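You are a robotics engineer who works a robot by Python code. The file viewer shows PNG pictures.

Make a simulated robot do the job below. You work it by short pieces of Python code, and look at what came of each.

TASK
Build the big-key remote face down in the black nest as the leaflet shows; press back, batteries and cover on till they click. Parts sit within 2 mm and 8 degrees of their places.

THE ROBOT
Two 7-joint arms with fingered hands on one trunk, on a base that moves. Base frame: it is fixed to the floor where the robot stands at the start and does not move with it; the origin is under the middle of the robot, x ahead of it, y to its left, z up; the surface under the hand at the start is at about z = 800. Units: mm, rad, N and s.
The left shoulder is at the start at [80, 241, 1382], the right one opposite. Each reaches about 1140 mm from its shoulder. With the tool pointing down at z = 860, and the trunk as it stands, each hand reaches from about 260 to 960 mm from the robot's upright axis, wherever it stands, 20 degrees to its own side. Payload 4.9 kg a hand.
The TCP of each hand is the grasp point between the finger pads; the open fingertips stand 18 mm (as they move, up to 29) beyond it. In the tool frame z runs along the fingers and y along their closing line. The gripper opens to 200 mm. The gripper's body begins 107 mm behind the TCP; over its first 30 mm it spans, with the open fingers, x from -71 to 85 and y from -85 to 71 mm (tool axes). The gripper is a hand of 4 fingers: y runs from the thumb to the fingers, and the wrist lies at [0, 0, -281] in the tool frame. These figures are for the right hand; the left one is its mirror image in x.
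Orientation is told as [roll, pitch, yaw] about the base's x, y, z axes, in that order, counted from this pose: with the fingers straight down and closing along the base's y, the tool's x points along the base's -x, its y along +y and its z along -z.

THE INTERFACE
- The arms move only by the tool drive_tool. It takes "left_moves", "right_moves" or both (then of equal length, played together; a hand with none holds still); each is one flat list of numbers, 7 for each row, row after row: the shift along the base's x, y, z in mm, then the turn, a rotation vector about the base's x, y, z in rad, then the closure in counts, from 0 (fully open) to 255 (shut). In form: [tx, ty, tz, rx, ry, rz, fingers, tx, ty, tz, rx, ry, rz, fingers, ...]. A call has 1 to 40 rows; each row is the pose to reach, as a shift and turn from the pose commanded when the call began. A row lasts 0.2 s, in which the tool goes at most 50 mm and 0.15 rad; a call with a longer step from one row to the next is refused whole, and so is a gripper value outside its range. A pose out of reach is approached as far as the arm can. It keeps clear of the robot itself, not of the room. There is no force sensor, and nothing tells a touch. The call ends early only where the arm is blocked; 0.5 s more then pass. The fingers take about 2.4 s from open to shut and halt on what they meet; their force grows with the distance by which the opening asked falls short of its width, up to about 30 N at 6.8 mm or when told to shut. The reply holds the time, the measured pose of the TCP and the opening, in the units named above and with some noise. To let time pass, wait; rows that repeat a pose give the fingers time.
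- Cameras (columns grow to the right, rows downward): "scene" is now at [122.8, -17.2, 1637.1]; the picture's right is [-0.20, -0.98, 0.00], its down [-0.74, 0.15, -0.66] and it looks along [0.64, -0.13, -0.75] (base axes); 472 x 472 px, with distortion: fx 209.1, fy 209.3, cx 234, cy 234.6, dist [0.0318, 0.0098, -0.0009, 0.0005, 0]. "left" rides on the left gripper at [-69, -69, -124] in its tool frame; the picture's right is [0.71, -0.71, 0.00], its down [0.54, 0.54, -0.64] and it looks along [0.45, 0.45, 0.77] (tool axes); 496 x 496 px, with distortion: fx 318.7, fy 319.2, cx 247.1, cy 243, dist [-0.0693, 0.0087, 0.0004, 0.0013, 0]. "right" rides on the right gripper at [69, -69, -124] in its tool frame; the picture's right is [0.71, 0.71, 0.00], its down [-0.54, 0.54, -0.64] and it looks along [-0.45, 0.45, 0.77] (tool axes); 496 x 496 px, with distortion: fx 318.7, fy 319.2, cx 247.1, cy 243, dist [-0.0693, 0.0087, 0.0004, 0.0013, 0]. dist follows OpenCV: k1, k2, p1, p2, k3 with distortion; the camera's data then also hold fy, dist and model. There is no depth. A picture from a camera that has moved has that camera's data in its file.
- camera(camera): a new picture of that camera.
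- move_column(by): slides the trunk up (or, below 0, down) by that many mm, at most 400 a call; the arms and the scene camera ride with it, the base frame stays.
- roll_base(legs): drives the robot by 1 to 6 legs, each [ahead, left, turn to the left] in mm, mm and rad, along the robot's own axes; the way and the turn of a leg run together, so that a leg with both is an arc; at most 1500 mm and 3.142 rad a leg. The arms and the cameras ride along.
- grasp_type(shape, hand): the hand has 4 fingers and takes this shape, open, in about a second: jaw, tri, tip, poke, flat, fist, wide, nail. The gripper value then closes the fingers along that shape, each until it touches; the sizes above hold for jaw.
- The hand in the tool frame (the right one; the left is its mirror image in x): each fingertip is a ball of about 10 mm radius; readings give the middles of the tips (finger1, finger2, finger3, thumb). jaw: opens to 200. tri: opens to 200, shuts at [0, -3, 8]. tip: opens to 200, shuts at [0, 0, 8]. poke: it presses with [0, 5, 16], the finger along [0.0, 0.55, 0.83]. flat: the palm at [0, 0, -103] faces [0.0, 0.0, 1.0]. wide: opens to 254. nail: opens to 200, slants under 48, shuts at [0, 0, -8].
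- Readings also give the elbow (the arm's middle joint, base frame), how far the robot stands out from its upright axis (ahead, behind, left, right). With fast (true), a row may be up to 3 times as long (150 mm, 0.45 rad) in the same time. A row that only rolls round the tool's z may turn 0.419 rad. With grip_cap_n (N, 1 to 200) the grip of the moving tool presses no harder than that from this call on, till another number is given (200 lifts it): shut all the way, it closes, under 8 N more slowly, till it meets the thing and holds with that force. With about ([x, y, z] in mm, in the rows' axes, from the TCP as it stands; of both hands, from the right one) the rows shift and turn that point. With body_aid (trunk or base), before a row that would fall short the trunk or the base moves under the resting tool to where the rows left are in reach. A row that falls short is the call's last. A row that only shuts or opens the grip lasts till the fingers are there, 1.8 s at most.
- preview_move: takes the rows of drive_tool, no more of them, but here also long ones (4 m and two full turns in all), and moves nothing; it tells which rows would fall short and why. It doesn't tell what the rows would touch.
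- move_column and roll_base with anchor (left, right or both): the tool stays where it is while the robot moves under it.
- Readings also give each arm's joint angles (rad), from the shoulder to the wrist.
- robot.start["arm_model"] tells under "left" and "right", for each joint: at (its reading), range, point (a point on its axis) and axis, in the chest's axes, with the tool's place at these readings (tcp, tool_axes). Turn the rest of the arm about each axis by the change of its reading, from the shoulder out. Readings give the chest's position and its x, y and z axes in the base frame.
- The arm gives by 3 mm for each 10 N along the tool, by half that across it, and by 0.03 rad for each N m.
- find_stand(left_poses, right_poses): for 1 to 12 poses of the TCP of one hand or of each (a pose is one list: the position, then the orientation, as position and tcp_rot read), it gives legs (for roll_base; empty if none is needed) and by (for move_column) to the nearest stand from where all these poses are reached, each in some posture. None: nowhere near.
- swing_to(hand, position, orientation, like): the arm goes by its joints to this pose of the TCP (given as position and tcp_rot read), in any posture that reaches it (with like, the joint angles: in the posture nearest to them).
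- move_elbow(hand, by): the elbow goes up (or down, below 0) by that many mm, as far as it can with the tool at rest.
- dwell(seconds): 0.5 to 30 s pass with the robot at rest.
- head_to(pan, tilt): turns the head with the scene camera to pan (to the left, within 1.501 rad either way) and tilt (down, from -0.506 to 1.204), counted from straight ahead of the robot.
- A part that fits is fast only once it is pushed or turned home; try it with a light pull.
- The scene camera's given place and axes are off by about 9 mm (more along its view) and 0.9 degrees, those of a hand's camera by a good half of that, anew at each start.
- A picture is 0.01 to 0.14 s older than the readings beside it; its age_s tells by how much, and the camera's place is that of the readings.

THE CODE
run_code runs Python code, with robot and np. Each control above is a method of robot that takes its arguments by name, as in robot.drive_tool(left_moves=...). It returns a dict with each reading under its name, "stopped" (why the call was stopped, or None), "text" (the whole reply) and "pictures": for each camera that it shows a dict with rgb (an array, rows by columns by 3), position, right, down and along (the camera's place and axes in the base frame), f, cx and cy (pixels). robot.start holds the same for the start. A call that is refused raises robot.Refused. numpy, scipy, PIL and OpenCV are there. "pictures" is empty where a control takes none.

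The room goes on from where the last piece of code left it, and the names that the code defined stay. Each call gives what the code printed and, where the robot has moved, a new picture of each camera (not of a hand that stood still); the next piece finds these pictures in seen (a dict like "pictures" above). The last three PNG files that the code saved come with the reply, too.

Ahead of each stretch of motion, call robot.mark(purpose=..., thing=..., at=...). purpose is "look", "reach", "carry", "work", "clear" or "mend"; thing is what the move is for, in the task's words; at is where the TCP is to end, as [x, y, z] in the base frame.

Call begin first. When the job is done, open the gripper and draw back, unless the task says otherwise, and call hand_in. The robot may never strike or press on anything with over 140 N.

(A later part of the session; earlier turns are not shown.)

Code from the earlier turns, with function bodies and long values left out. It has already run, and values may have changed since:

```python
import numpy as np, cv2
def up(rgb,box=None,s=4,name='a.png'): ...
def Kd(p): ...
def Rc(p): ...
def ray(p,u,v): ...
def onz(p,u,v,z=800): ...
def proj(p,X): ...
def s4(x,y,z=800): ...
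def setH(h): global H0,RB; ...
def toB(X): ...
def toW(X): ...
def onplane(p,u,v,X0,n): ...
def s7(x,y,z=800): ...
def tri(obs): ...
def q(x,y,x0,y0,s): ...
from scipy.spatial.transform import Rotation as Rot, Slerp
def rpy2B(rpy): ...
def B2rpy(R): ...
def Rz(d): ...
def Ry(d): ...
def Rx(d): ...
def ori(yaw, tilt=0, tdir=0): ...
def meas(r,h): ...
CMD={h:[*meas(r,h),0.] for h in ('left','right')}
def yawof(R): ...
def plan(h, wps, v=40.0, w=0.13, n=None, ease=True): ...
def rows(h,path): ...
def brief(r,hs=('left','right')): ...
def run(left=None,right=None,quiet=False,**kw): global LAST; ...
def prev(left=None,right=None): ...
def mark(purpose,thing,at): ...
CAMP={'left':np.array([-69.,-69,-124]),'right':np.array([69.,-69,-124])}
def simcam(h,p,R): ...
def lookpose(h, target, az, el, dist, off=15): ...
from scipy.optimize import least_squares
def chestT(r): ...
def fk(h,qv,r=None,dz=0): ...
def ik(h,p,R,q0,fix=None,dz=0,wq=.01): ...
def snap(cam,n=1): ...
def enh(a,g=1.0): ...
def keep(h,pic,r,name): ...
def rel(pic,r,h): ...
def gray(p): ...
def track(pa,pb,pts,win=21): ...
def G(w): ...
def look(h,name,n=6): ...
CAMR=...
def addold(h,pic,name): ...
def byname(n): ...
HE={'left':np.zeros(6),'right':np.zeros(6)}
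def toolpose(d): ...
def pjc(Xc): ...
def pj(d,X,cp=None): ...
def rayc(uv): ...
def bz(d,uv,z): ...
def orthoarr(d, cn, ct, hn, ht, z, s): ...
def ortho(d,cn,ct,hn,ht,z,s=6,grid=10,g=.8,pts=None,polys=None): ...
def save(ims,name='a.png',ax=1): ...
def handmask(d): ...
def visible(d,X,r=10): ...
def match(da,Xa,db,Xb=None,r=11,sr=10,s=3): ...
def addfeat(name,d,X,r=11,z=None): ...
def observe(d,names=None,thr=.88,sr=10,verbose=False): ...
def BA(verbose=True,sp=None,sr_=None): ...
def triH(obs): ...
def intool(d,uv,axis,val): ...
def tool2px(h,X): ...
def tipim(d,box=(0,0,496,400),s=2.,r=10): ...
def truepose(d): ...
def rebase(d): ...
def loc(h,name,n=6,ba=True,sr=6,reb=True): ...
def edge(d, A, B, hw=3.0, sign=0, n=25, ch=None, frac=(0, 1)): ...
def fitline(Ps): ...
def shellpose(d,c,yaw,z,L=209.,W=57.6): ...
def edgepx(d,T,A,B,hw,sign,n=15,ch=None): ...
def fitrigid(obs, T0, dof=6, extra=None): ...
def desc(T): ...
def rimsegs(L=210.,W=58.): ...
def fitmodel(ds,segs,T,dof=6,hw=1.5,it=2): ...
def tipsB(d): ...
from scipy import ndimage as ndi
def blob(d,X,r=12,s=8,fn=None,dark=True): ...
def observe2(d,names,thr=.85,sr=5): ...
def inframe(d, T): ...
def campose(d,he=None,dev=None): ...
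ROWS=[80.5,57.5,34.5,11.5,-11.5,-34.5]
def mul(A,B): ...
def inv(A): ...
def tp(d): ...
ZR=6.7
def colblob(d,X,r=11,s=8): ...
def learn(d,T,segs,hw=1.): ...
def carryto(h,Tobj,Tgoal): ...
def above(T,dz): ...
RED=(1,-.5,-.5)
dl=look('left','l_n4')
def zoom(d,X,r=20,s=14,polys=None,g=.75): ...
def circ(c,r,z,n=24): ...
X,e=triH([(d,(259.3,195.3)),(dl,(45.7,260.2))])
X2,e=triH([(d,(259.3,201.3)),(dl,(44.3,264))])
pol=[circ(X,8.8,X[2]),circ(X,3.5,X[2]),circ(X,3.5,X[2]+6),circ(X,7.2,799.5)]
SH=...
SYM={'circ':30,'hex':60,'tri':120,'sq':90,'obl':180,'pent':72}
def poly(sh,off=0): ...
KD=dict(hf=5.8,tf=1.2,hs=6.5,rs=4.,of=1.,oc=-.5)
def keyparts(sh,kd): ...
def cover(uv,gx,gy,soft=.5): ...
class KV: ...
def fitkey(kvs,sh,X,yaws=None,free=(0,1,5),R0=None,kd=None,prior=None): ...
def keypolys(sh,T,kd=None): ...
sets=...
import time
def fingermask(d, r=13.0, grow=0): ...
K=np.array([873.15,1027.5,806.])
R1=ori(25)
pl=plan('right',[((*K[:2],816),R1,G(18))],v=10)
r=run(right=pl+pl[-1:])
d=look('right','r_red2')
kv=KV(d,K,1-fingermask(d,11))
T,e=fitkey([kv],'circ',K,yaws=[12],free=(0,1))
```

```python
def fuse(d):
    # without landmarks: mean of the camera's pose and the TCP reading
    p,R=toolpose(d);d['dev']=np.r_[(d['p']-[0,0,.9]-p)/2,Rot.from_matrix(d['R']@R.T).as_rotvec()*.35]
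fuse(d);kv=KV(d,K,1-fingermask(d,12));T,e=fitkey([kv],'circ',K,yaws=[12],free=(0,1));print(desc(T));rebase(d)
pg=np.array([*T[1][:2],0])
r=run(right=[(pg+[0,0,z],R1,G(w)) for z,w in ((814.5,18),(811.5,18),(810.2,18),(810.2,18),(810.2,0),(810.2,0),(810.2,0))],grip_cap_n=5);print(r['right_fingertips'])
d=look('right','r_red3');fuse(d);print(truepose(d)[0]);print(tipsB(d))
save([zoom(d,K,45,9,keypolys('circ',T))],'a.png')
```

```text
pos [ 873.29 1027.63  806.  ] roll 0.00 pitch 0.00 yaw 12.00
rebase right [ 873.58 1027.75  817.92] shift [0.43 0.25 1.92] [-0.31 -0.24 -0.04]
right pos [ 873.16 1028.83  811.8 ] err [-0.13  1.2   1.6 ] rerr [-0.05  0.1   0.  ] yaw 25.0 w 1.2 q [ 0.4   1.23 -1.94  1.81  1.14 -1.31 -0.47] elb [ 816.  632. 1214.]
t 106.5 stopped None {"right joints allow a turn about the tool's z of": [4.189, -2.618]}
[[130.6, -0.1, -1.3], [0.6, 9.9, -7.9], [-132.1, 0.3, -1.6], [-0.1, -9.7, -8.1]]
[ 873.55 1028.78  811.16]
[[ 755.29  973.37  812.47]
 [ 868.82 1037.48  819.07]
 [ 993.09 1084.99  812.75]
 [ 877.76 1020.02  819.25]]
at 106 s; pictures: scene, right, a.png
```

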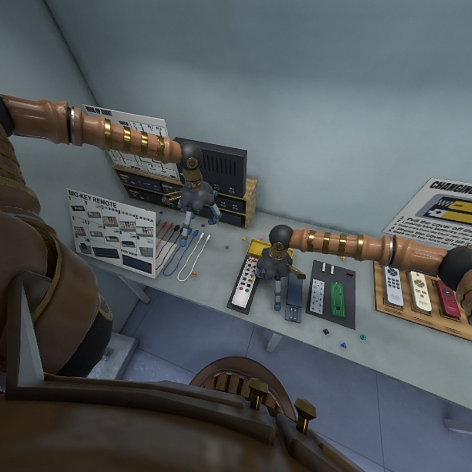

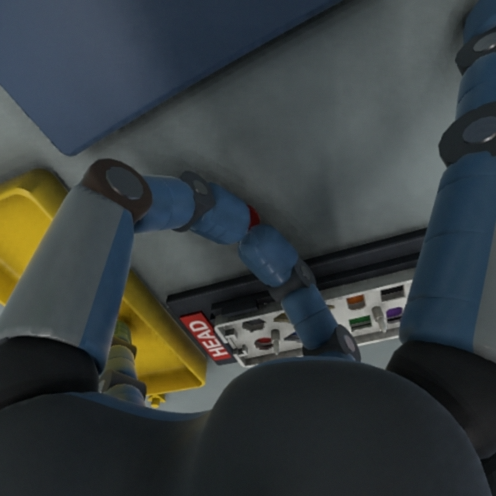

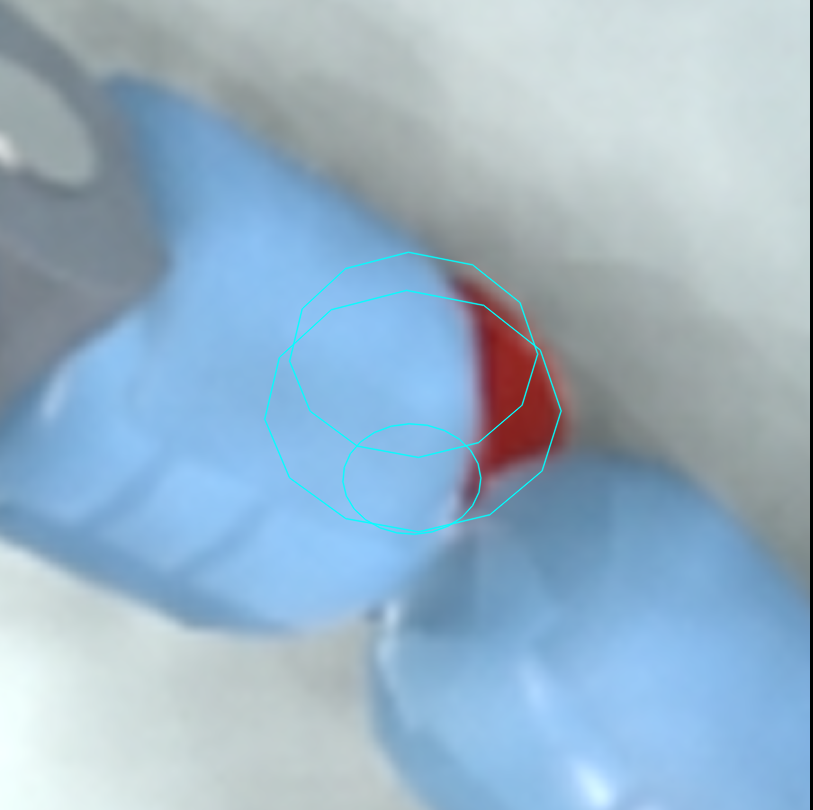

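```python
mark('carry','red key',[893.5,1129.4,824])
r=run(right=[(pg+[0,0,z],R1,G(0)) for z in (814,821,829,835,838)]);print(r['right_fingertips'])
d=look('right','r_red4');fuse(d);print(truepose(d)[0]);dl=look('left','l_red4')
Xk=truepose(d)[0]-[0,0,5]
save([zoom(d,Xk,45,9),zoom(dl,Xk,45,9)],'a.png')
```

```text
right pos [ 873.54 1027.59  838.4 ] err [ 0.26 -0.04  0.4 ] rerr [-0.05  0.1   0.  ] yaw 25.0 w 0.6 q [ 0.41  1.26 -1.91  1.85  1.17 -1.35 -0.46] elb [ 818.  629. 1228.]
t 108.0 stopped None {"right joints allow a turn about the tool's z of": [4.014, -2.618]}
[[121.8, 0.7, 4.2], [0.6, 9.9, -7.9], [-121.3, -0.3, 3.5], [-0.1, -9.7, -8.1]]
[ 873.27 1027.73  838.07]
at 108 s; pictures: scene, right, a.png
```

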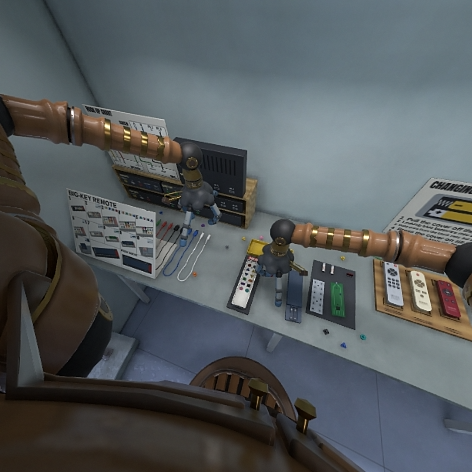

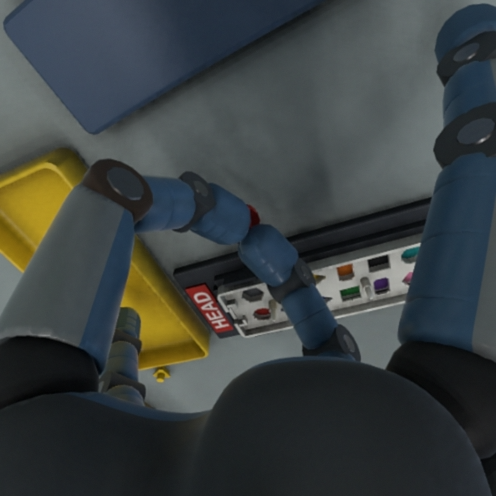

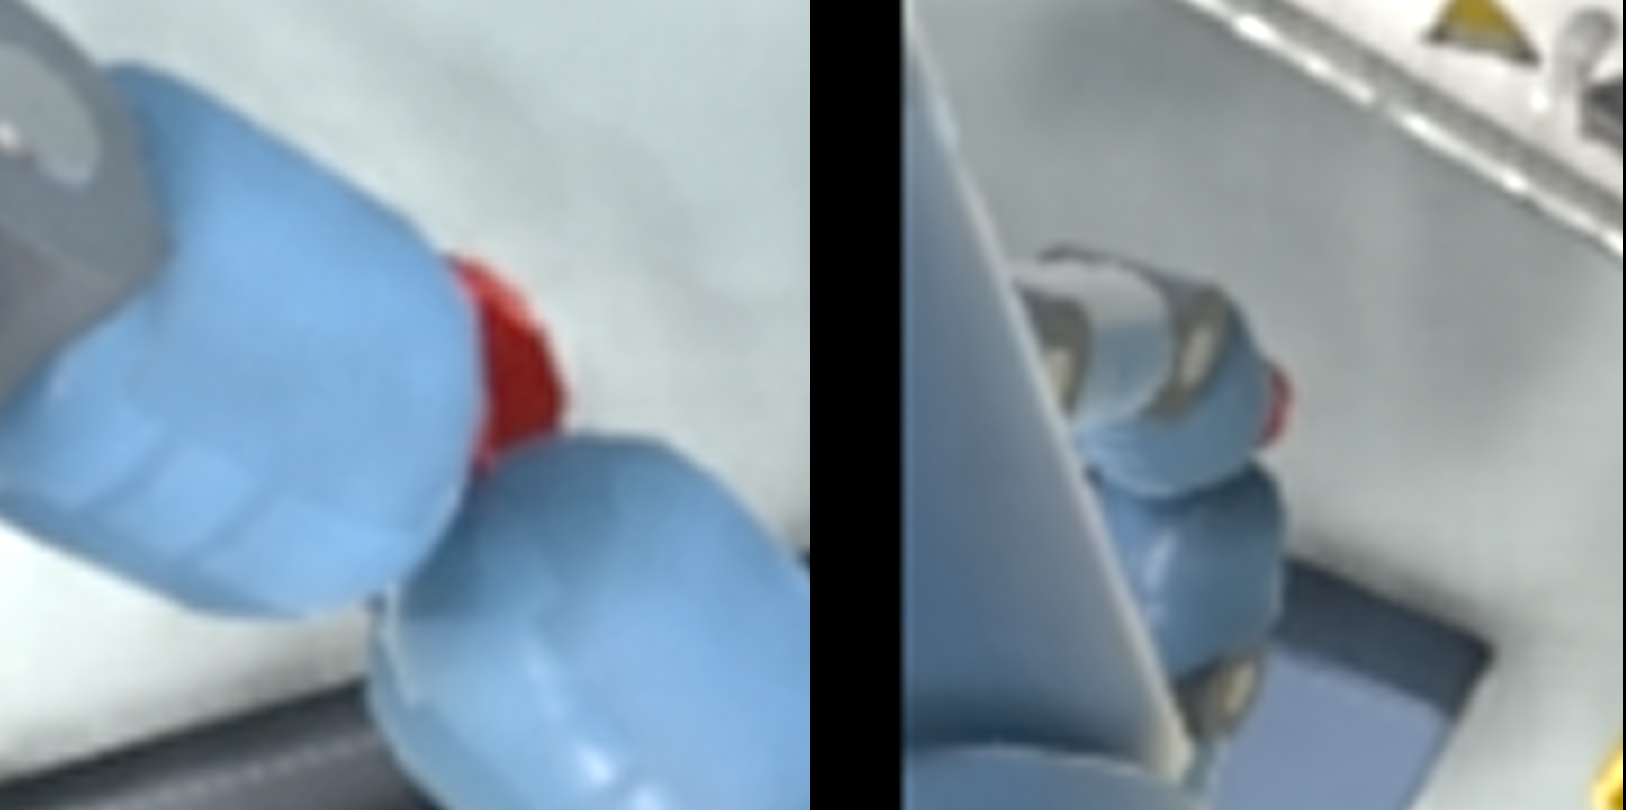

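```python
def bluemask(d,X,rad=60,grow=1):
    im=cv2.GaussianBlur(np.asarray(d['rgb'],np.float32),(0,0),.5);s=im.sum(2)+1e-3
    m=((im[...,2]-im[...,0])/s>.10)
    m=ndi.binary_fill_holes(ndi.binary_opening(m,iterations=1))&(fingermask(d,17)>0)
    return ndi.binary_dilation(m|(fingermask(d,8.5)>0),iterations=grow).astype(np.uint8)
for nm in ('r_red3','r_red4'):
    dd=byname(nm);Tt=tp(dd);X=Tt[1]+Tt[0]@[0,0,5.2]
    kv=KV(dd,X,1-bluemask(dd,X));T,e=fitkey([kv],'circ',X,yaws=[12],free=(0,1));print(nm,desc(T),mul(inv(Tt),T)[1],e)
save([zoom(dd,X,45,9,keypolys('circ',T)),cv2.resize(np.clip(np.vstack([kv.im*kv.w[...,None],kv.fit])*1.6,0,255),(400,800),interpolation=cv2.INTER_CUBIC).clip(0,255)],'b.png')
SHELL=(Rz(.25),np.array([813.1,1117.3,815.]))
def hole(i,j): return SHELL[0]@[ROWS[i],12.5*(1-2*j),0]+SHELL[1]
Hh=hole(0,0);print(Hh)
pl=plan('right',[((878,1050,851),ori(40),G(0)),((Hh[0]-1,Hh[1]-5,848),ori(77),G(0)),((Hh[0],Hh[1],831),ori(80),G(0))],v=20)
r=run(right=pl+pl[-1:]);print(r['right_fingertips'])
d=look('right','r_red5');fuse(d);print(truepose(d)[0]);dl=look('left','l_red5')
Xk=truepose(d)[0]-[0,0,5]
save([zoom(d,Xk,45,9),zoom(dl,Xk,45,9)],'a.png')
```

```text
r_red3 pos [ 873.5  1029.01  805.96] roll 0.00 pitch 0.00 yaw 12.00 [-0.05  0.23  5.2 ] 1.8135874346346361
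r_red4 pos [ 872.91 1027.75  832.87] roll 0.00 pitch 0.00 yaw 12.00 [0.31 0.17 5.2 ] 1.5662294037694104
[ 893.54 1130.15  815.  ]
right pos [ 893.14 1129.49  832.1 ] err [-0.4  -0.66  1.1 ] rerr [ 0.39  0.22 -0.16] yaw 79.8 w 0.6 q [ 0.15  1.31 -1.91  1.61  1.28 -1.25 -1.4 ] elb [ 845.  737. 1256.]
t 110.8 stopped None {"right joints allow a turn about the tool's z of": [5.061, -1.571]}
[[121.8, 0.7, 4.2], [0.6, 9.9, -7.9], [-121.3, -0.3, 3.5], [-0.1, -9.7, -8.1]]
[ 893.92 1129.83  830.62]
at 111 s; pictures: scene, right, b.png, a.png
```

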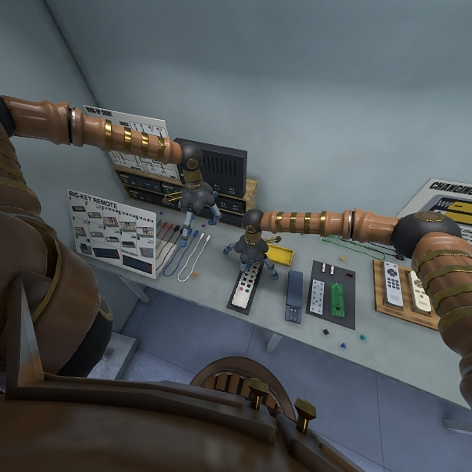

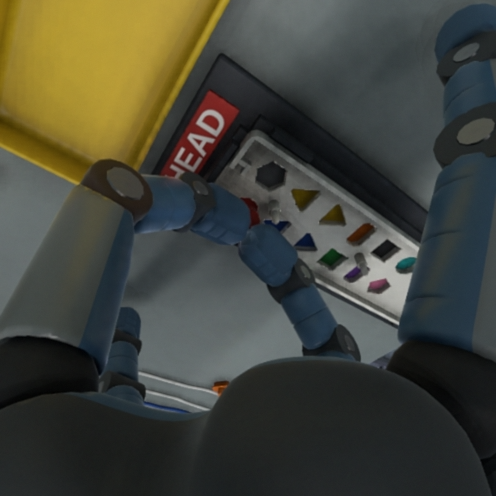

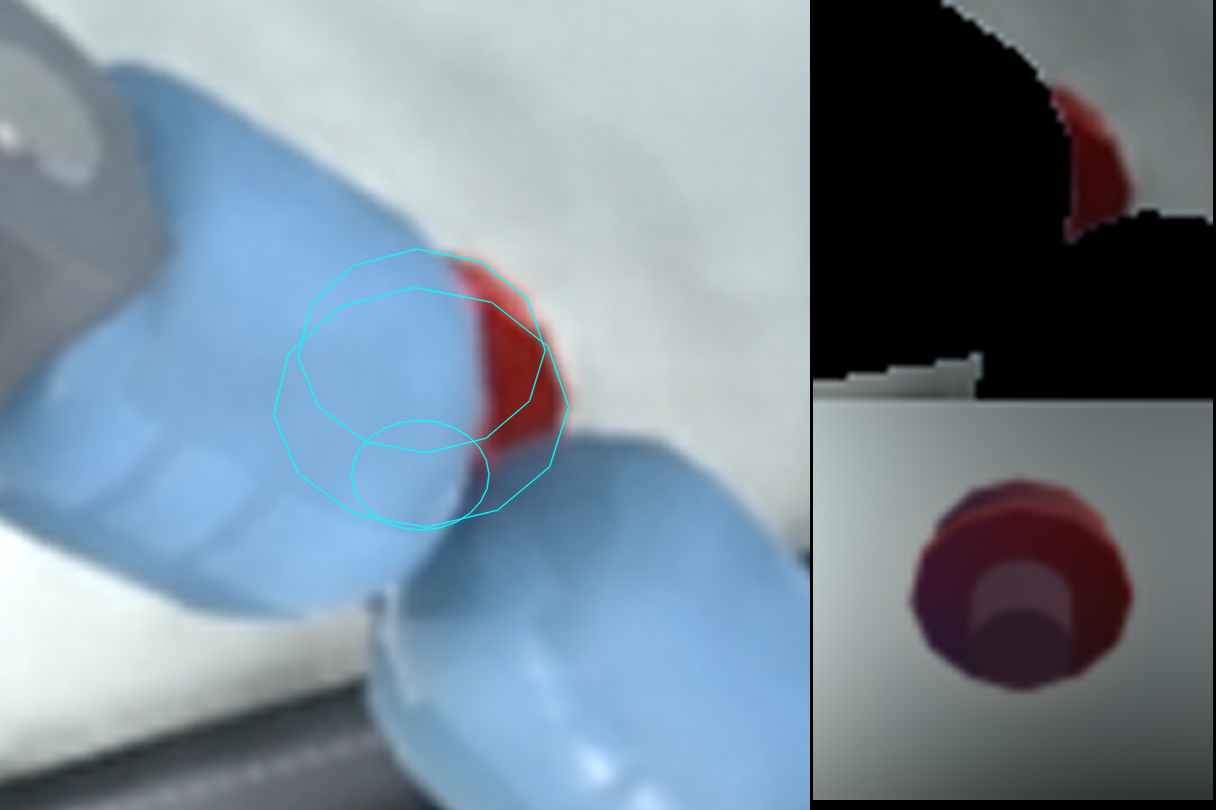

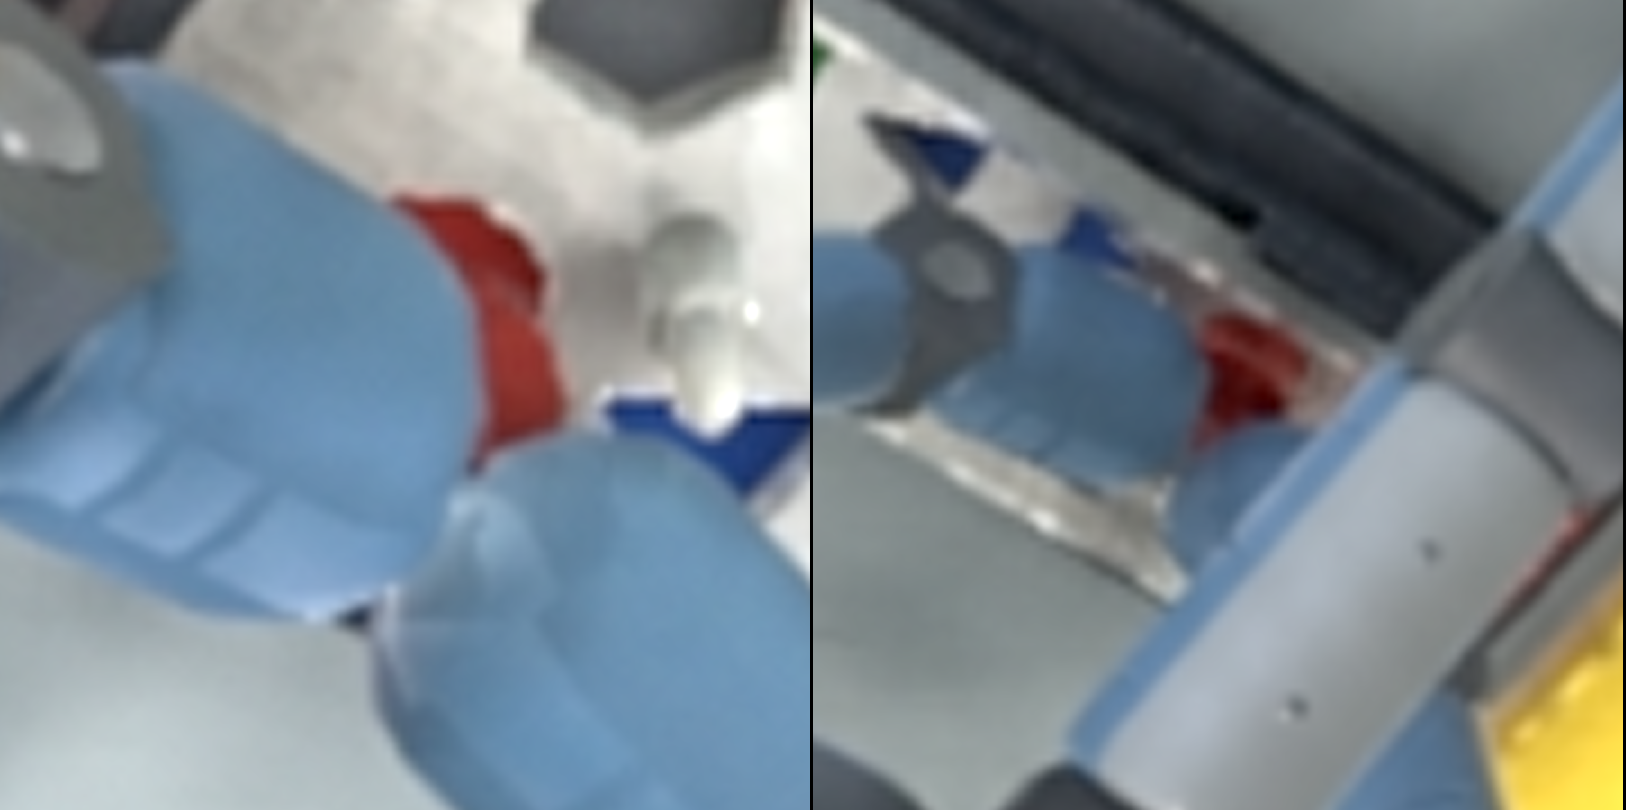

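```python
HS={(0,0):('circ',0),(0,1):('hex',0),(1,0):('tri',0),(1,1):('tri',0),(2,0):('tri',180),(2,1):('tri',180),(3,0):('sq',0),(3,1):('obl',0),(4,0):('obl',0),(4,1):('sq',0),(5,0):('pent',0),(5,1):('circ',0)}
FILLED=set();STAGE={'rim':True,'holes':True}
def samples(A,B,nout,typ,ch,sgn,step=2.5,tag=''):
    A=np.array(A,float);B=np.array(B,float);L=np.linalg.norm(B-A);n=max(1,int(L/step))
    return [(A+(B-A)*(i+.5)/n,(B-A)/L,np.array([*nout,0.]),typ,np.array(ch,float),sgn,tag) for i in range(n)]
GR=(1/3,1/3,1/3)
LAB=dict(x0=112.2,x1=129.4,y0=-29.6,y1=29.6,z=-5.5)
def shellmodel():
    o=[]  # sgn +1: solid side brighter
    if STAGE['rim']:
        for s in (1,-1):
            o+=samples((-101,s*29.15,ZR),(98,s*29.15,ZR),(0,s),'top',GR,1,4,'rimo%d'%s)+samples((-101,s*26.5,ZR),(98,s*26.5,ZR),(0,-s),'top',GR,1,4,'rimi%d'%s)
            o+=samples((-70,s*29.1,-2),(62,s*29.1,-2),(0,s),'bot',GR,1,4,'bot%d'%s)
            o+=samples((103.6,s*11,ZR),(103.6,s*24,ZR),(1,0),'top',GR,1,2,'heado')+samples((100.95,s*15,ZR),(100.95,s*24,ZR),(-1,0),'top',GR,1,2,'headi')
        o+=samples((-106.6,-23,ZR),(-106.6,23,ZR),(-1,0),'top',GR,1,2.5,'tailo')+samples((-103.85,-23,ZR),(-103.85,23,ZR),(1,0),'top',GR,1,2.5,'taili')
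    if STAGE['holes']:
        for (i,j),(sh,y) in HS.items():
            if (i,j) in FILLED: continue
            Pp=np.c_[poly(sh),np.zeros(len(SH[sh]))]@Rz(y).T+[ROWS[i],12.5*(1-2*j),0];c=Pp.mean(0)
            for A,B in zip(Pp,np.roll(Pp,-1,0)):
                L=np.linalg.norm(B-A)
                if L<3.4: continue
                e=(B-A)/L;nn=np.array([-e[1],e[0]]);nn*=np.sign(nn@(c-A)[:2]);m=min(1.2,L/2-.5);o+=samples(A+e*m,B-e*m,nn,'top',GR,1,2.5,'h_'+sh)
    L=LAB;z=L['z']
    o+=samples((L['x0'],-27,z),(L['x0'],27,z),(-1,0),'flat',RED,1,2.5,'x0')+samples((L['x1'],-27,z),(L['x1'],27,z),(1,0),'flat',RED,1,2.5,'x1')
    o+=samples((114,L['y0'],z),(128,L['y0'],z),(0,-1),'flat',RED,1,2,'y0')+samples((114,L['y1'],z),(128,L['y1'],z),(0,1),'flat',RED,1,2,'y1')
    return o+STAGE.get('extra',[])
def handocc(d):
    # pixels hidden by the own hand, nail or tip shape
    h=d['h'];m=np.zeros((496,496),np.uint8);m[352:]=1
    for n,t in enumerate(d['tips']):
        u=np.array([t[0],t[1],0.]);rr=np.linalg.norm(u);u=u/rr
        if n in(1,3): chain=[(t,12.5),(t+u*20+[0,0,-19],15),(u*(rr*.62+50)+[0,0,-52],16),(u*62+[0,0,-108],19)]
        else: chain=[(t,13),(u*(rr*.6+37)+[0,0,-45],16),(u*62+[0,0,-108],19)]
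        for (a,ra),(b,rb) in zip(chain[:-1],chain[1:]):
            for s in np.linspace(0,1,14):
                Xc=(a+(b-a)*s-CAMP[h]-HE[h][:3])@CAMR[h]
                if Xc[2]>15 and np.abs(Xc[:2]/Xc[2]).max()<1.5:
                    uv=pjc(Xc);cv2.circle(m,(int(uv[0]),int(uv[1])),int(319*(ra+(rb-ra)*s)/Xc[2]),1,-1)
    return m
def findedges(d,T,model,hw,occ=None,thr=2.):
    c,Rr=campose(d);cl=T[0].T@(c-T[1]);im=np.asarray(d['rgb'],np.float32);out=[];o=np.arange(-hw-.8,hw+.81,.1)
    occ=handocc(d) if occ is None else occ
    for X,e,nr,typ,ch,sgn,tag in model:
        v=cl-X;side=(v@nr)/v[2]
        if (typ=='top' and side>.02) or (typ=='bot' and side<.05): continue
        Xs=(X+o[:,None,None]*nr+np.array([-.7,0,.7])[None,:,None]*e)@T[0].T+T[1];Xc=(Xs-c)@Rr
        if Xc[...,2].min()<40 or np.abs(Xc[...,:2]/Xc[...,2:]).max()>1.05: continue
        uv=pjc(Xc).astype(np.float32)
        if uv.min()<2 or uv.max()>493 or occ[uv[...,1].astype(int),uv[...,0].astype(int)].any(): continue
        pr=(cv2.remap(im,uv[...,0],uv[...,1],cv2.INTER_CUBIC)@ch).mean(1);pxmm=np.linalg.norm(uv[-1,1]-uv[0,1])/(o[-1]-o[0])
        gr=-sgn*np.gradient(ndi.gaussian_filter1d(pr,1.5))*10/pxmm;i=8+gr[8:-8].argmax()
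        if gr[i]<thr or i==8 or i==len(o)-9: continue
        w=np.maximum(gr[i-7:i+8]-gr[i]*.6,0);off=o[i-7:i+8]@w/w.sum()
        out.append((X,e,nr,pjc(((X+nr*off)@T[0].T+T[1]-c)@Rr),off,gr[i],tag))
    return out
def edgeres(d,E,T,cp=None):
    c,Rr=cp or campose(d);X=np.array([x[0] for x in E])@T[0].T+T[1];e=np.array([x[1] for x in E])@T[0].T;v=rayc(np.array([x[3] for x in E]))@Rr.T;v/=np.linalg.norm(v,axis=1,keepdims=True)
    nn=np.cross(X-c,e);nn/=np.linalg.norm(nn,axis=1,keepdims=True);return (v*nn).sum(1)*319
def locshell(d,verbose=True,hws=(2.,1.,.7),model=None,occ=None):
    model=model or shellmodel();fuse(d);d0=d['dev'].copy();sc=np.r_[1,1,1,.003,.003,.003];pw=np.r_[[1/.7]*3,[1/np.radians(.12)]*3]
    for hw in hws:
        E=findedges(d,SHELL,model,hw,occ)
        if len(E)<8: print('few edges',len(E));return d
        X=np.array([x[0] for x in E])@SHELL[0].T+SHELL[1];e=np.array([x[1] for x in E])@SHELL[0].T;vc=rayc(np.array([x[3] for x in E]));vc/=np.linalg.norm(vc,axis=1,keepdims=True)
        def f(x):
            c,Rr=campose(d,dev=x*sc);nn=np.cross(X-c,e);nn/=np.linalg.norm(nn,axis=1,keepdims=True);r_=((vc@Rr.T)*nn).sum(1)*319/.5
            return np.r_[np.sign(r_)*np.sqrt(.4*np.log1p(r_*r_/.4)),(x*sc-d0)*pw]
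        s=least_squares(f,d['dev']/sc);d['dev']=s.x*sc
    d['E']=E;r_=edgeres(d,E,SHELL)
    if verbose: print(d['name'],'edges',len(E),'med px %.2f'%np.median(np.abs(r_)),'corr',(d['dev']-d0)*[1,1,1,57.3,57.3,57.3])
    return d
def showE(d,s=2.6,box=(0,0,496,380)):
    im=cv2.resize(enh(d['rgb'],.6)[box[1]:box[3],box[0]:box[2]].astype(np.uint8),None,fx=s,fy=s,interpolation=cv2.INTER_CUBIC)
    oc=cv2.resize(handocc(d)[box[1]:box[3],box[0]:box[2]],None,fx=s,fy=s);cs,_=cv2.findContours(oc,cv2.RETR_LIST,cv2.CHAIN_APPROX_NONE);cv2.drawContours(im,cs,-1,(255,128,0),1)
    for x,r_ in zip(d['E'],edgeres(d,d['E'],SHELL)):
        u=(x[3]-box[:2]+.5)*s;cv2.circle(im,(int(u[0]),int(u[1])),2,(0,255,0) if abs(r_)<.4 else (255,0,255),-1)
    return im
for nm in ('r_n3','r_red1','r_red2','r_red3','r_red4','r_red5','l_n4'):
    dd=locshell(byname(nm));E=findedges(dd,SHELL,shellmodel(),1.8);tg=np.array([x[6] for x in E]);of=np.array([x[4] for x in E])
    print('   ',{str(t):(int((tg==t).sum()),round(float(np.median(of[tg==t])),2)) for t in set(tg)})
save(showE(d),'a.png');save(showE(byname('r_red4')),'b.png')
```

```text
r_n3 edges 181 med px 0.15 corr [ 0.04 -0.46 -0.03 -0.07 -0.02 -0.05]
    {'heado': (12, 0.16), 'h_tri': (12, 0.01), 'h_circ': (10, -0.13), 'y1': (2, 0.53), 'h_obl': (4, -0.03), 'tailo': (14, -0.0), 'h_sq': (7, -0.01), 'h_hex': (6, -0.02), 'x0': (21, 0.06), 'rimo1': (10, 0.06), 'y0': (5, 0.7), 'bot-1': (33, -0.14), 'rimi-1': (47, -0.06)}
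r_red1 edges 159 med px 0.19 corr [-0.21 -0.45  0.35  0.05 -0.02  0.1 ]
    {'heado': (12, 0.2), 'h_tri': (6, -0.09), 'h_circ': (6, -0.1), 'y1': (7, 0.38), 'h_obl': (13, -0.01), 'h_sq': (16, 0.05), 'x1': (21, 0.06), 'h_hex': (2, 0.11), 'x0': (21, 0.16), 'rimo1': (14, -0.14), 'y0': (7, 0.78), 'bot-1': (21, -0.36), 'rimi-1': (21, -0.14)}
r_red2 edges 107 med px 0.20 corr [-0.44  0.11 -0.22  0.03 -0.03  0.09]
    {'heado': (7, 0.17), 'h_circ': (4, -0.15), 'y1': (1, 0.05), 'h_obl': (11, 0.06), 'h_sq': (16, 0.02), 'x1': (21, 0.04), 'h_hex': (5, -0.02), 'x0': (21, -0.96), 'rimo1': (4, -0.37), 'y0': (7, 0.7), 'bot-1': (15, -0.32), 'rimi-1': (18, -0.06)}
r_red3 edges 84 med px 0.18 corr [-0.61 -0.79 -0.15  0.04 -0.07  0.1 ]
    {'heado': (6, 0.19), 'h_circ': (4, -0.12), 'h_obl': (4, -0.05), 'h_sq': (9, -0.11), 'x1': (17, 0.06), 'h_hex': (4, 0.05), 'x0': (17, -1.11), 'rimo1': (2, -0.46), 'y0': (7, 0.68), 'bot-1': (12, -0.31), 'rimi-1': (14, -0.03)}
r_red4 edges 149 med px 0.22 corr [-0.59 -0.21 -0.05  0.05 -0.03  0.11]
    {'heado': (12, 0.08), 'h_tri': (1, -0.08), 'h_circ': (7, -0.06), 'y1': (7, 0.61), 'h_obl': (13, 0.02), 'h_sq': (16, 0.09), 'x1': (21, -0.09), 'h_hex': (4, 0.39), 'x0': (21, -0.25), 'rimo1': (14, -0.28), 'y0': (7, 0.43), 'bot-1': (19, -0.39), 'rimi-1': (18, -0.05)}
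r_red5 edges 177 med px 0.10 corr [-0.05  0.8   0.89 -0.06 -0.02  0.03]
    {'h_tri': (19, 0.13), 'h_circ': (7, -0.2), 'headi': (4, -0.12), 'h_obl': (14, -0.04), 'h_pent': (9, 0.04), 'h_sq': (16, -0.05), 'x1': (20, -0.05), 'h_hex': (6, 0.06), 'x0': (15, -0.02), 'rimo1': (15, 0.03), 'y0': (7, 0.7), 'bot-1': (20, -0.04), 'rimi-1': (28, -0.06)}
l_n4 edges 172 med px 0.10 corr [ 0.03 -0.16 -0.37  0.02  0.08  0.07]
    {'heado': (12, 0.06), 'h_tri': (24, 0.07), 'h_circ': (6, 0.03), 'rimo-1': (22, -0.07), 'y1': (7, 1.41), 'h_obl': (14, -0.02), 'rimi1': (27, -0.05), 'h_sq': (15, -0.03), 'x1': (21, 0.25), 'h_hex': (6, 0.01), 'x0': (21, 0.95), 'bot1': (24, -0.1), 'y0': (7, 0.58)}
at 111 s; pictures: a.png, b.png
```

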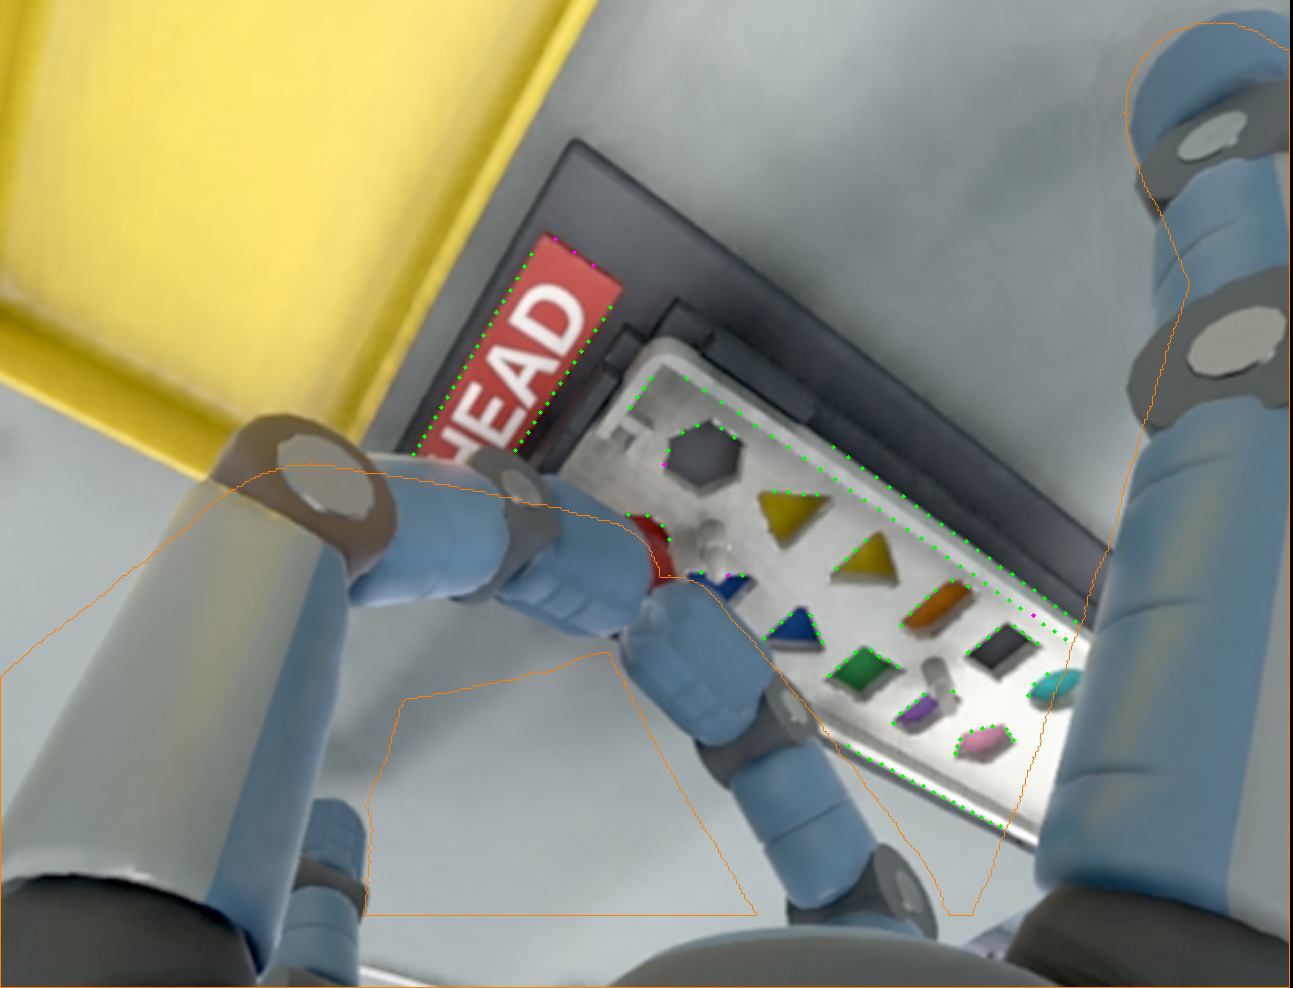

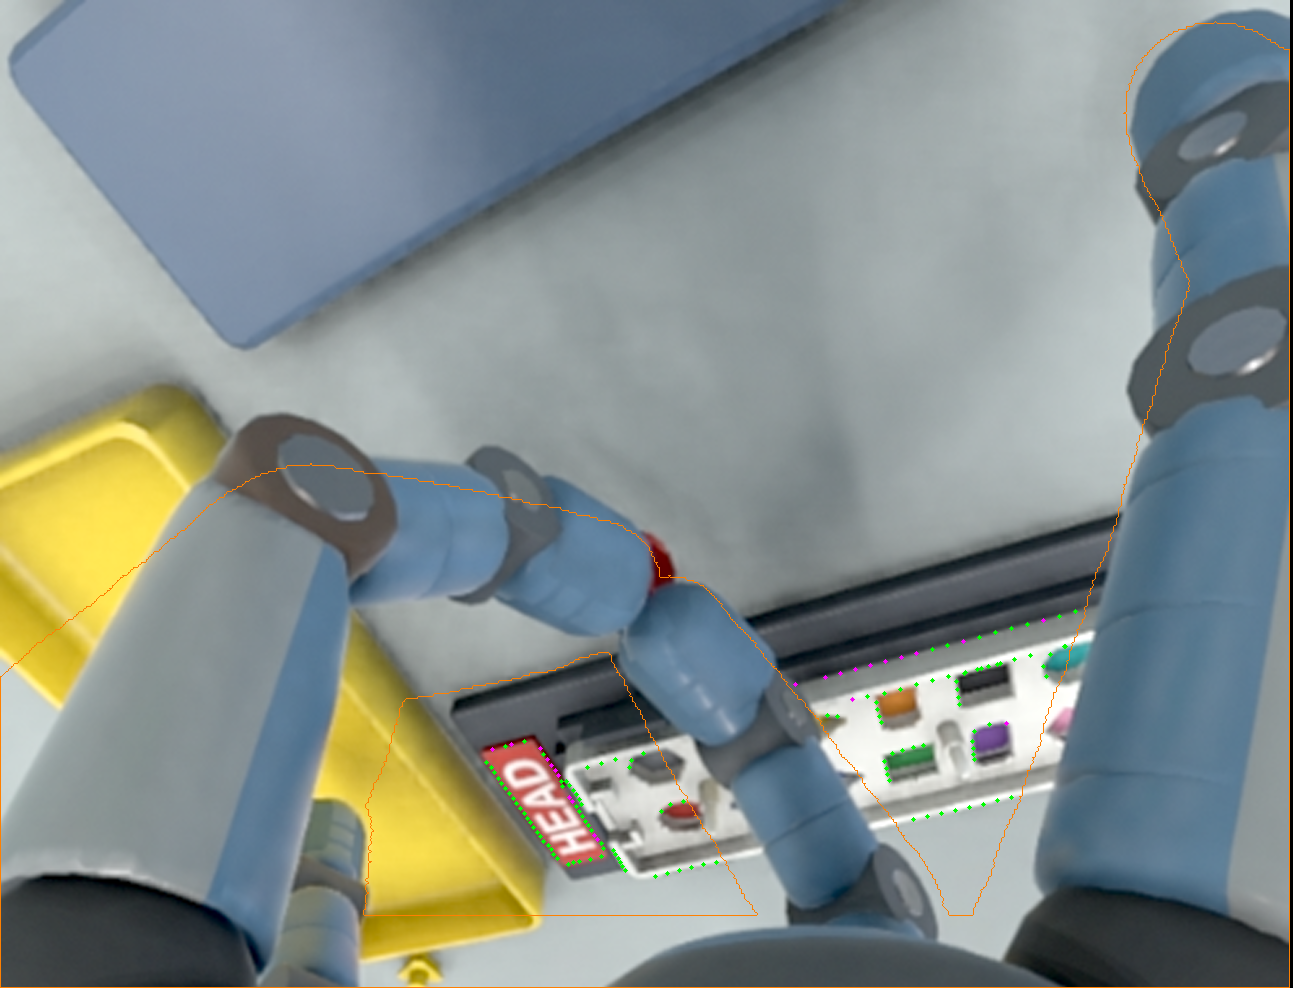

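```python
LAB.update(y0=-30.25,y1=30.15)
import inspect
_sm=shellmodel
def shellmodel():
    return [((np.array([x[0][0],x[0][1],-1.7]),)+x[1:]) if x[3]=='bot' else x for x in _sm()]
def handocc(d):
    h=d['h'];m=np.zeros((496,496),np.uint8);m[352:]=1
    for n,t in enumerate(d['tips']):
        u=np.array([t[0],t[1],0.]);rr=np.linalg.norm(u);u=u/rr
        if n in(1,3): chain=[(t,12.5),(t+u*25+[0,0,-13],15.5),(u*(rr*.62+60)+[0,0,-42],17),(u*62+[0,0,-108],17)]
        else: chain=[(t,13),(u*(rr*.6+42)+[0,0,-45],17),(u*66+[0,0,-108],18)]
        for (a,ra),(b,rb) in zip(chain[:-1],chain[1:]):
            for s in np.linspace(0,1,14):
                Xc=(a+(b-a)*s-CAMP[h]-HE[h][:3])@CAMR[h]
                if Xc[2]>15 and np.abs(Xc[:2]/Xc[2]).max()<1.5:
                    uv=pjc(Xc);cv2.circle(m,(int(uv[0]),int(uv[1])),int(319*(ra+(rb-ra)*s)/Xc[2]),1,-1)
    return m
locshell(d);rebase(d)
kin=np.array([.2,.2,5.2]);R1=ori(80)
print('key now',CMD['right'][0]+CMD['right'][1]@(kin+[0,0,6]),'hole',Hh)
pg=Hh-R1@kin;pg[2]=0
r=run(right=[(pg+[0,0,z],R1,G(0)) for z in (829.5,827.5,825.5,823.8,823.6,823.6)]);print(r['right_fingertips'])
d=look('right','r_red6');locshell(d);print(truepose(d)[0]-pg);dl=look('left','l_red6');locshell(dl)
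Tk=mul(tp(d),(tp(d)[0].T@Rz(12),kin));Xk=Tk[1]
save([zoom(byname('r_red5'),truepose(byname('r_red5'))[0]-[0,0,5.2],30,9),zoom(d,Xk,30,9),zoom(dl,Xk,20,13,keypolys('circ',Tk))],'a.png')
```

```text
r_red5 edges 180 med px 0.09 corr [-0.05  0.84  0.89 -0.06 -0.02  0.03]
rebase right [ 893.87 1130.67  831.51] shift [0.32 0.52 0.51] [ 0.38  0.18 -0.16]
key now [ 893.6  1130.58  820.31] hole [ 893.54 1130.15  815.  ]
right pos [ 893.68 1129.94  823.9 ] err [-0.1  -0.37  0.3 ] rerr [-0.15  0.14  0.24] yaw 80.2 w 0.4 q [ 0.14  1.31 -1.91  1.6   1.28 -1.25 -1.41] elb [ 848.  739. 1247.]
t 112.5 stopped None {"right joints allow a turn about the tool's z of": [5.061, -1.571]}
[[121.8, 0.7, 4.2], [0.0, 10.7, -6.9], [-121.3, -0.3, 3.5], [-0.1, -9.7, -8.1]]
r_red6 edges 166 med px 0.12 corr [ 0.15 -0.09  0.11  0.02  0.13 -0.12]
[ -0.    -0.33 823.3 ]
l_red6 edges 121 med px 0.11 corr [ 0.22 -0.51 -0.45 -0.   -0.01  0.06]
at 113 s; pictures: scene, right, a.png
```

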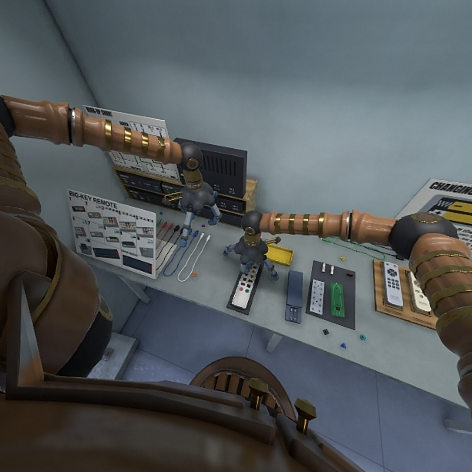

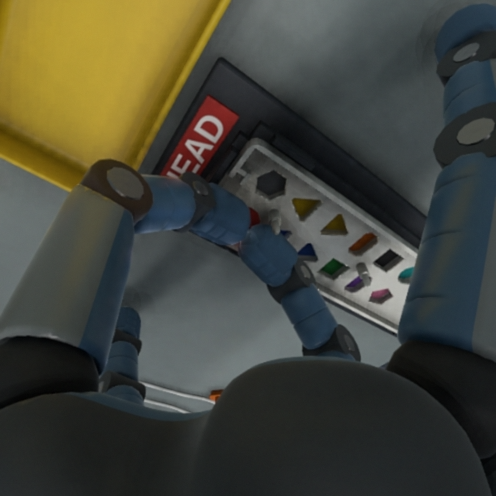

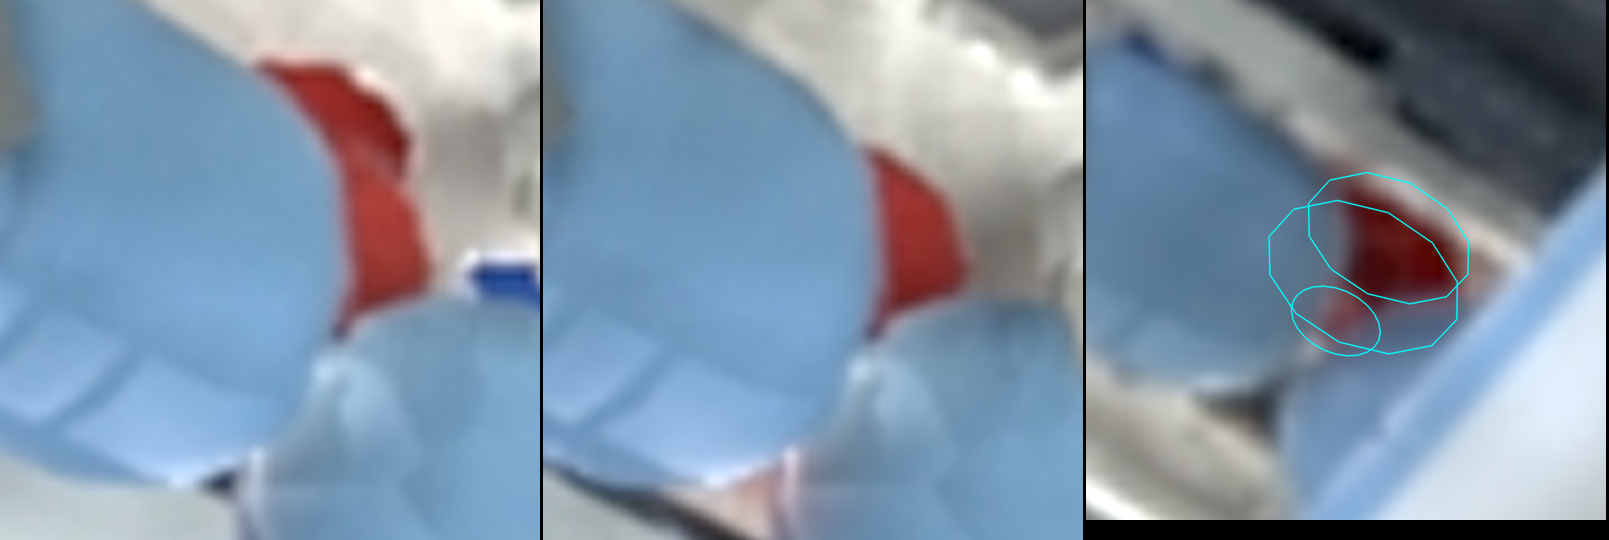

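```python
KEYS={'blue':('tri',[716,722],['r_start']),'yel':('tri',[1077,746],['r_p1','r_hi']),'green':('sq',[1165,936],['r_p1','r_hi']),'black':('sq',[738,783],['r_start']),'teal':('circ',[765,661],['r_start']),
 'gray':('hex',[958.7,1263],['l_n4']),'yel2':('tri',[1035,1201],['r_red4','r_hi']),'orange':('obl',[776,1342],['l_p1','r_n1']),'purple':('obl',[1044,1428],['l_p1']),'blue2':('tri',[1050,1680],['l_p2']),'pink':('pent',[1067,1118],['r_p1','r_hi'])}
for k,uv in dict(blue=(268,323.5),black=(259,339.5),teal=(242,307)).items(): KEYS[k]=(KEYS[k][0],list(bz(byname('r_start'),uv,805)[:2]),['r_start'])
KEYS['blue2']=('tri',list(bz(byname('l_p2'),(70.5,185),805)[:2]),['l_p2'])
KP={};ims=[]
for k,(sh,c,ns) in KEYS.items():
    X=np.array([*c,806.]);kvs=[KV(byname(n),X) for n in ns];T,e=fitkey(kvs,sh,X);KP[k]=T;print(k,desc(T),round(e,1))
    ims.append(zoom(byname(ns[0]),T[1],15,10,keypolys(sh,T)[:1]))
save([np.concatenate(ims[:6],1),np.concatenate(ims[6:],1)],'a.png',0)
save([ortho(byname('r_red1'),880,960,110,70,815,4),ortho(byname('r_hi'),850,900,120,80,815,4)],'b.png')
```

```text
blue pos [709.91 729.24 806.  ] roll 0.00 pitch 0.00 yaw 118.87 3.7
yel pos [1077.07  746.73  806.  ] roll 0.00 pitch 0.00 yaw 63.80 3.6
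green pos [1164.07  939.16  806.  ] roll 0.00 pitch 0.00 yaw 72.96 2.8
black pos [734.2  787.75 806.  ] roll 0.00 pitch 0.00 yaw 41.89 3.8
teal pos [761.92 667.9  806.  ] roll 0.00 pitch 0.00 yaw -1.68 12.9
gray pos [ 957.89 1263.45  806.  ] roll 0.00 pitch 0.00 yaw -14.86 5.6
yel2 pos [1030.14 1203.27  806.  ] roll 0.00 pitch 0.00 yaw 122.44 13.7
orange pos [ 776.83 1342.88  806.  ] roll 0.00 pitch 0.00 yaw 142.02 14.7
purple pos [1043.58 1429.41  806.  ] roll 0.00 pitch 0.00 yaw 23.57 3.3
blue2 pos [1048.63 1684.46  806.  ] roll 0.00 pitch 0.00 yaw 120.08 2.1
pink pos [1065.53 1121.62  806.  ] roll 0.00 pitch 0.00 yaw 50.50 4.9
at 113 s; pictures: a.png, b.png
```

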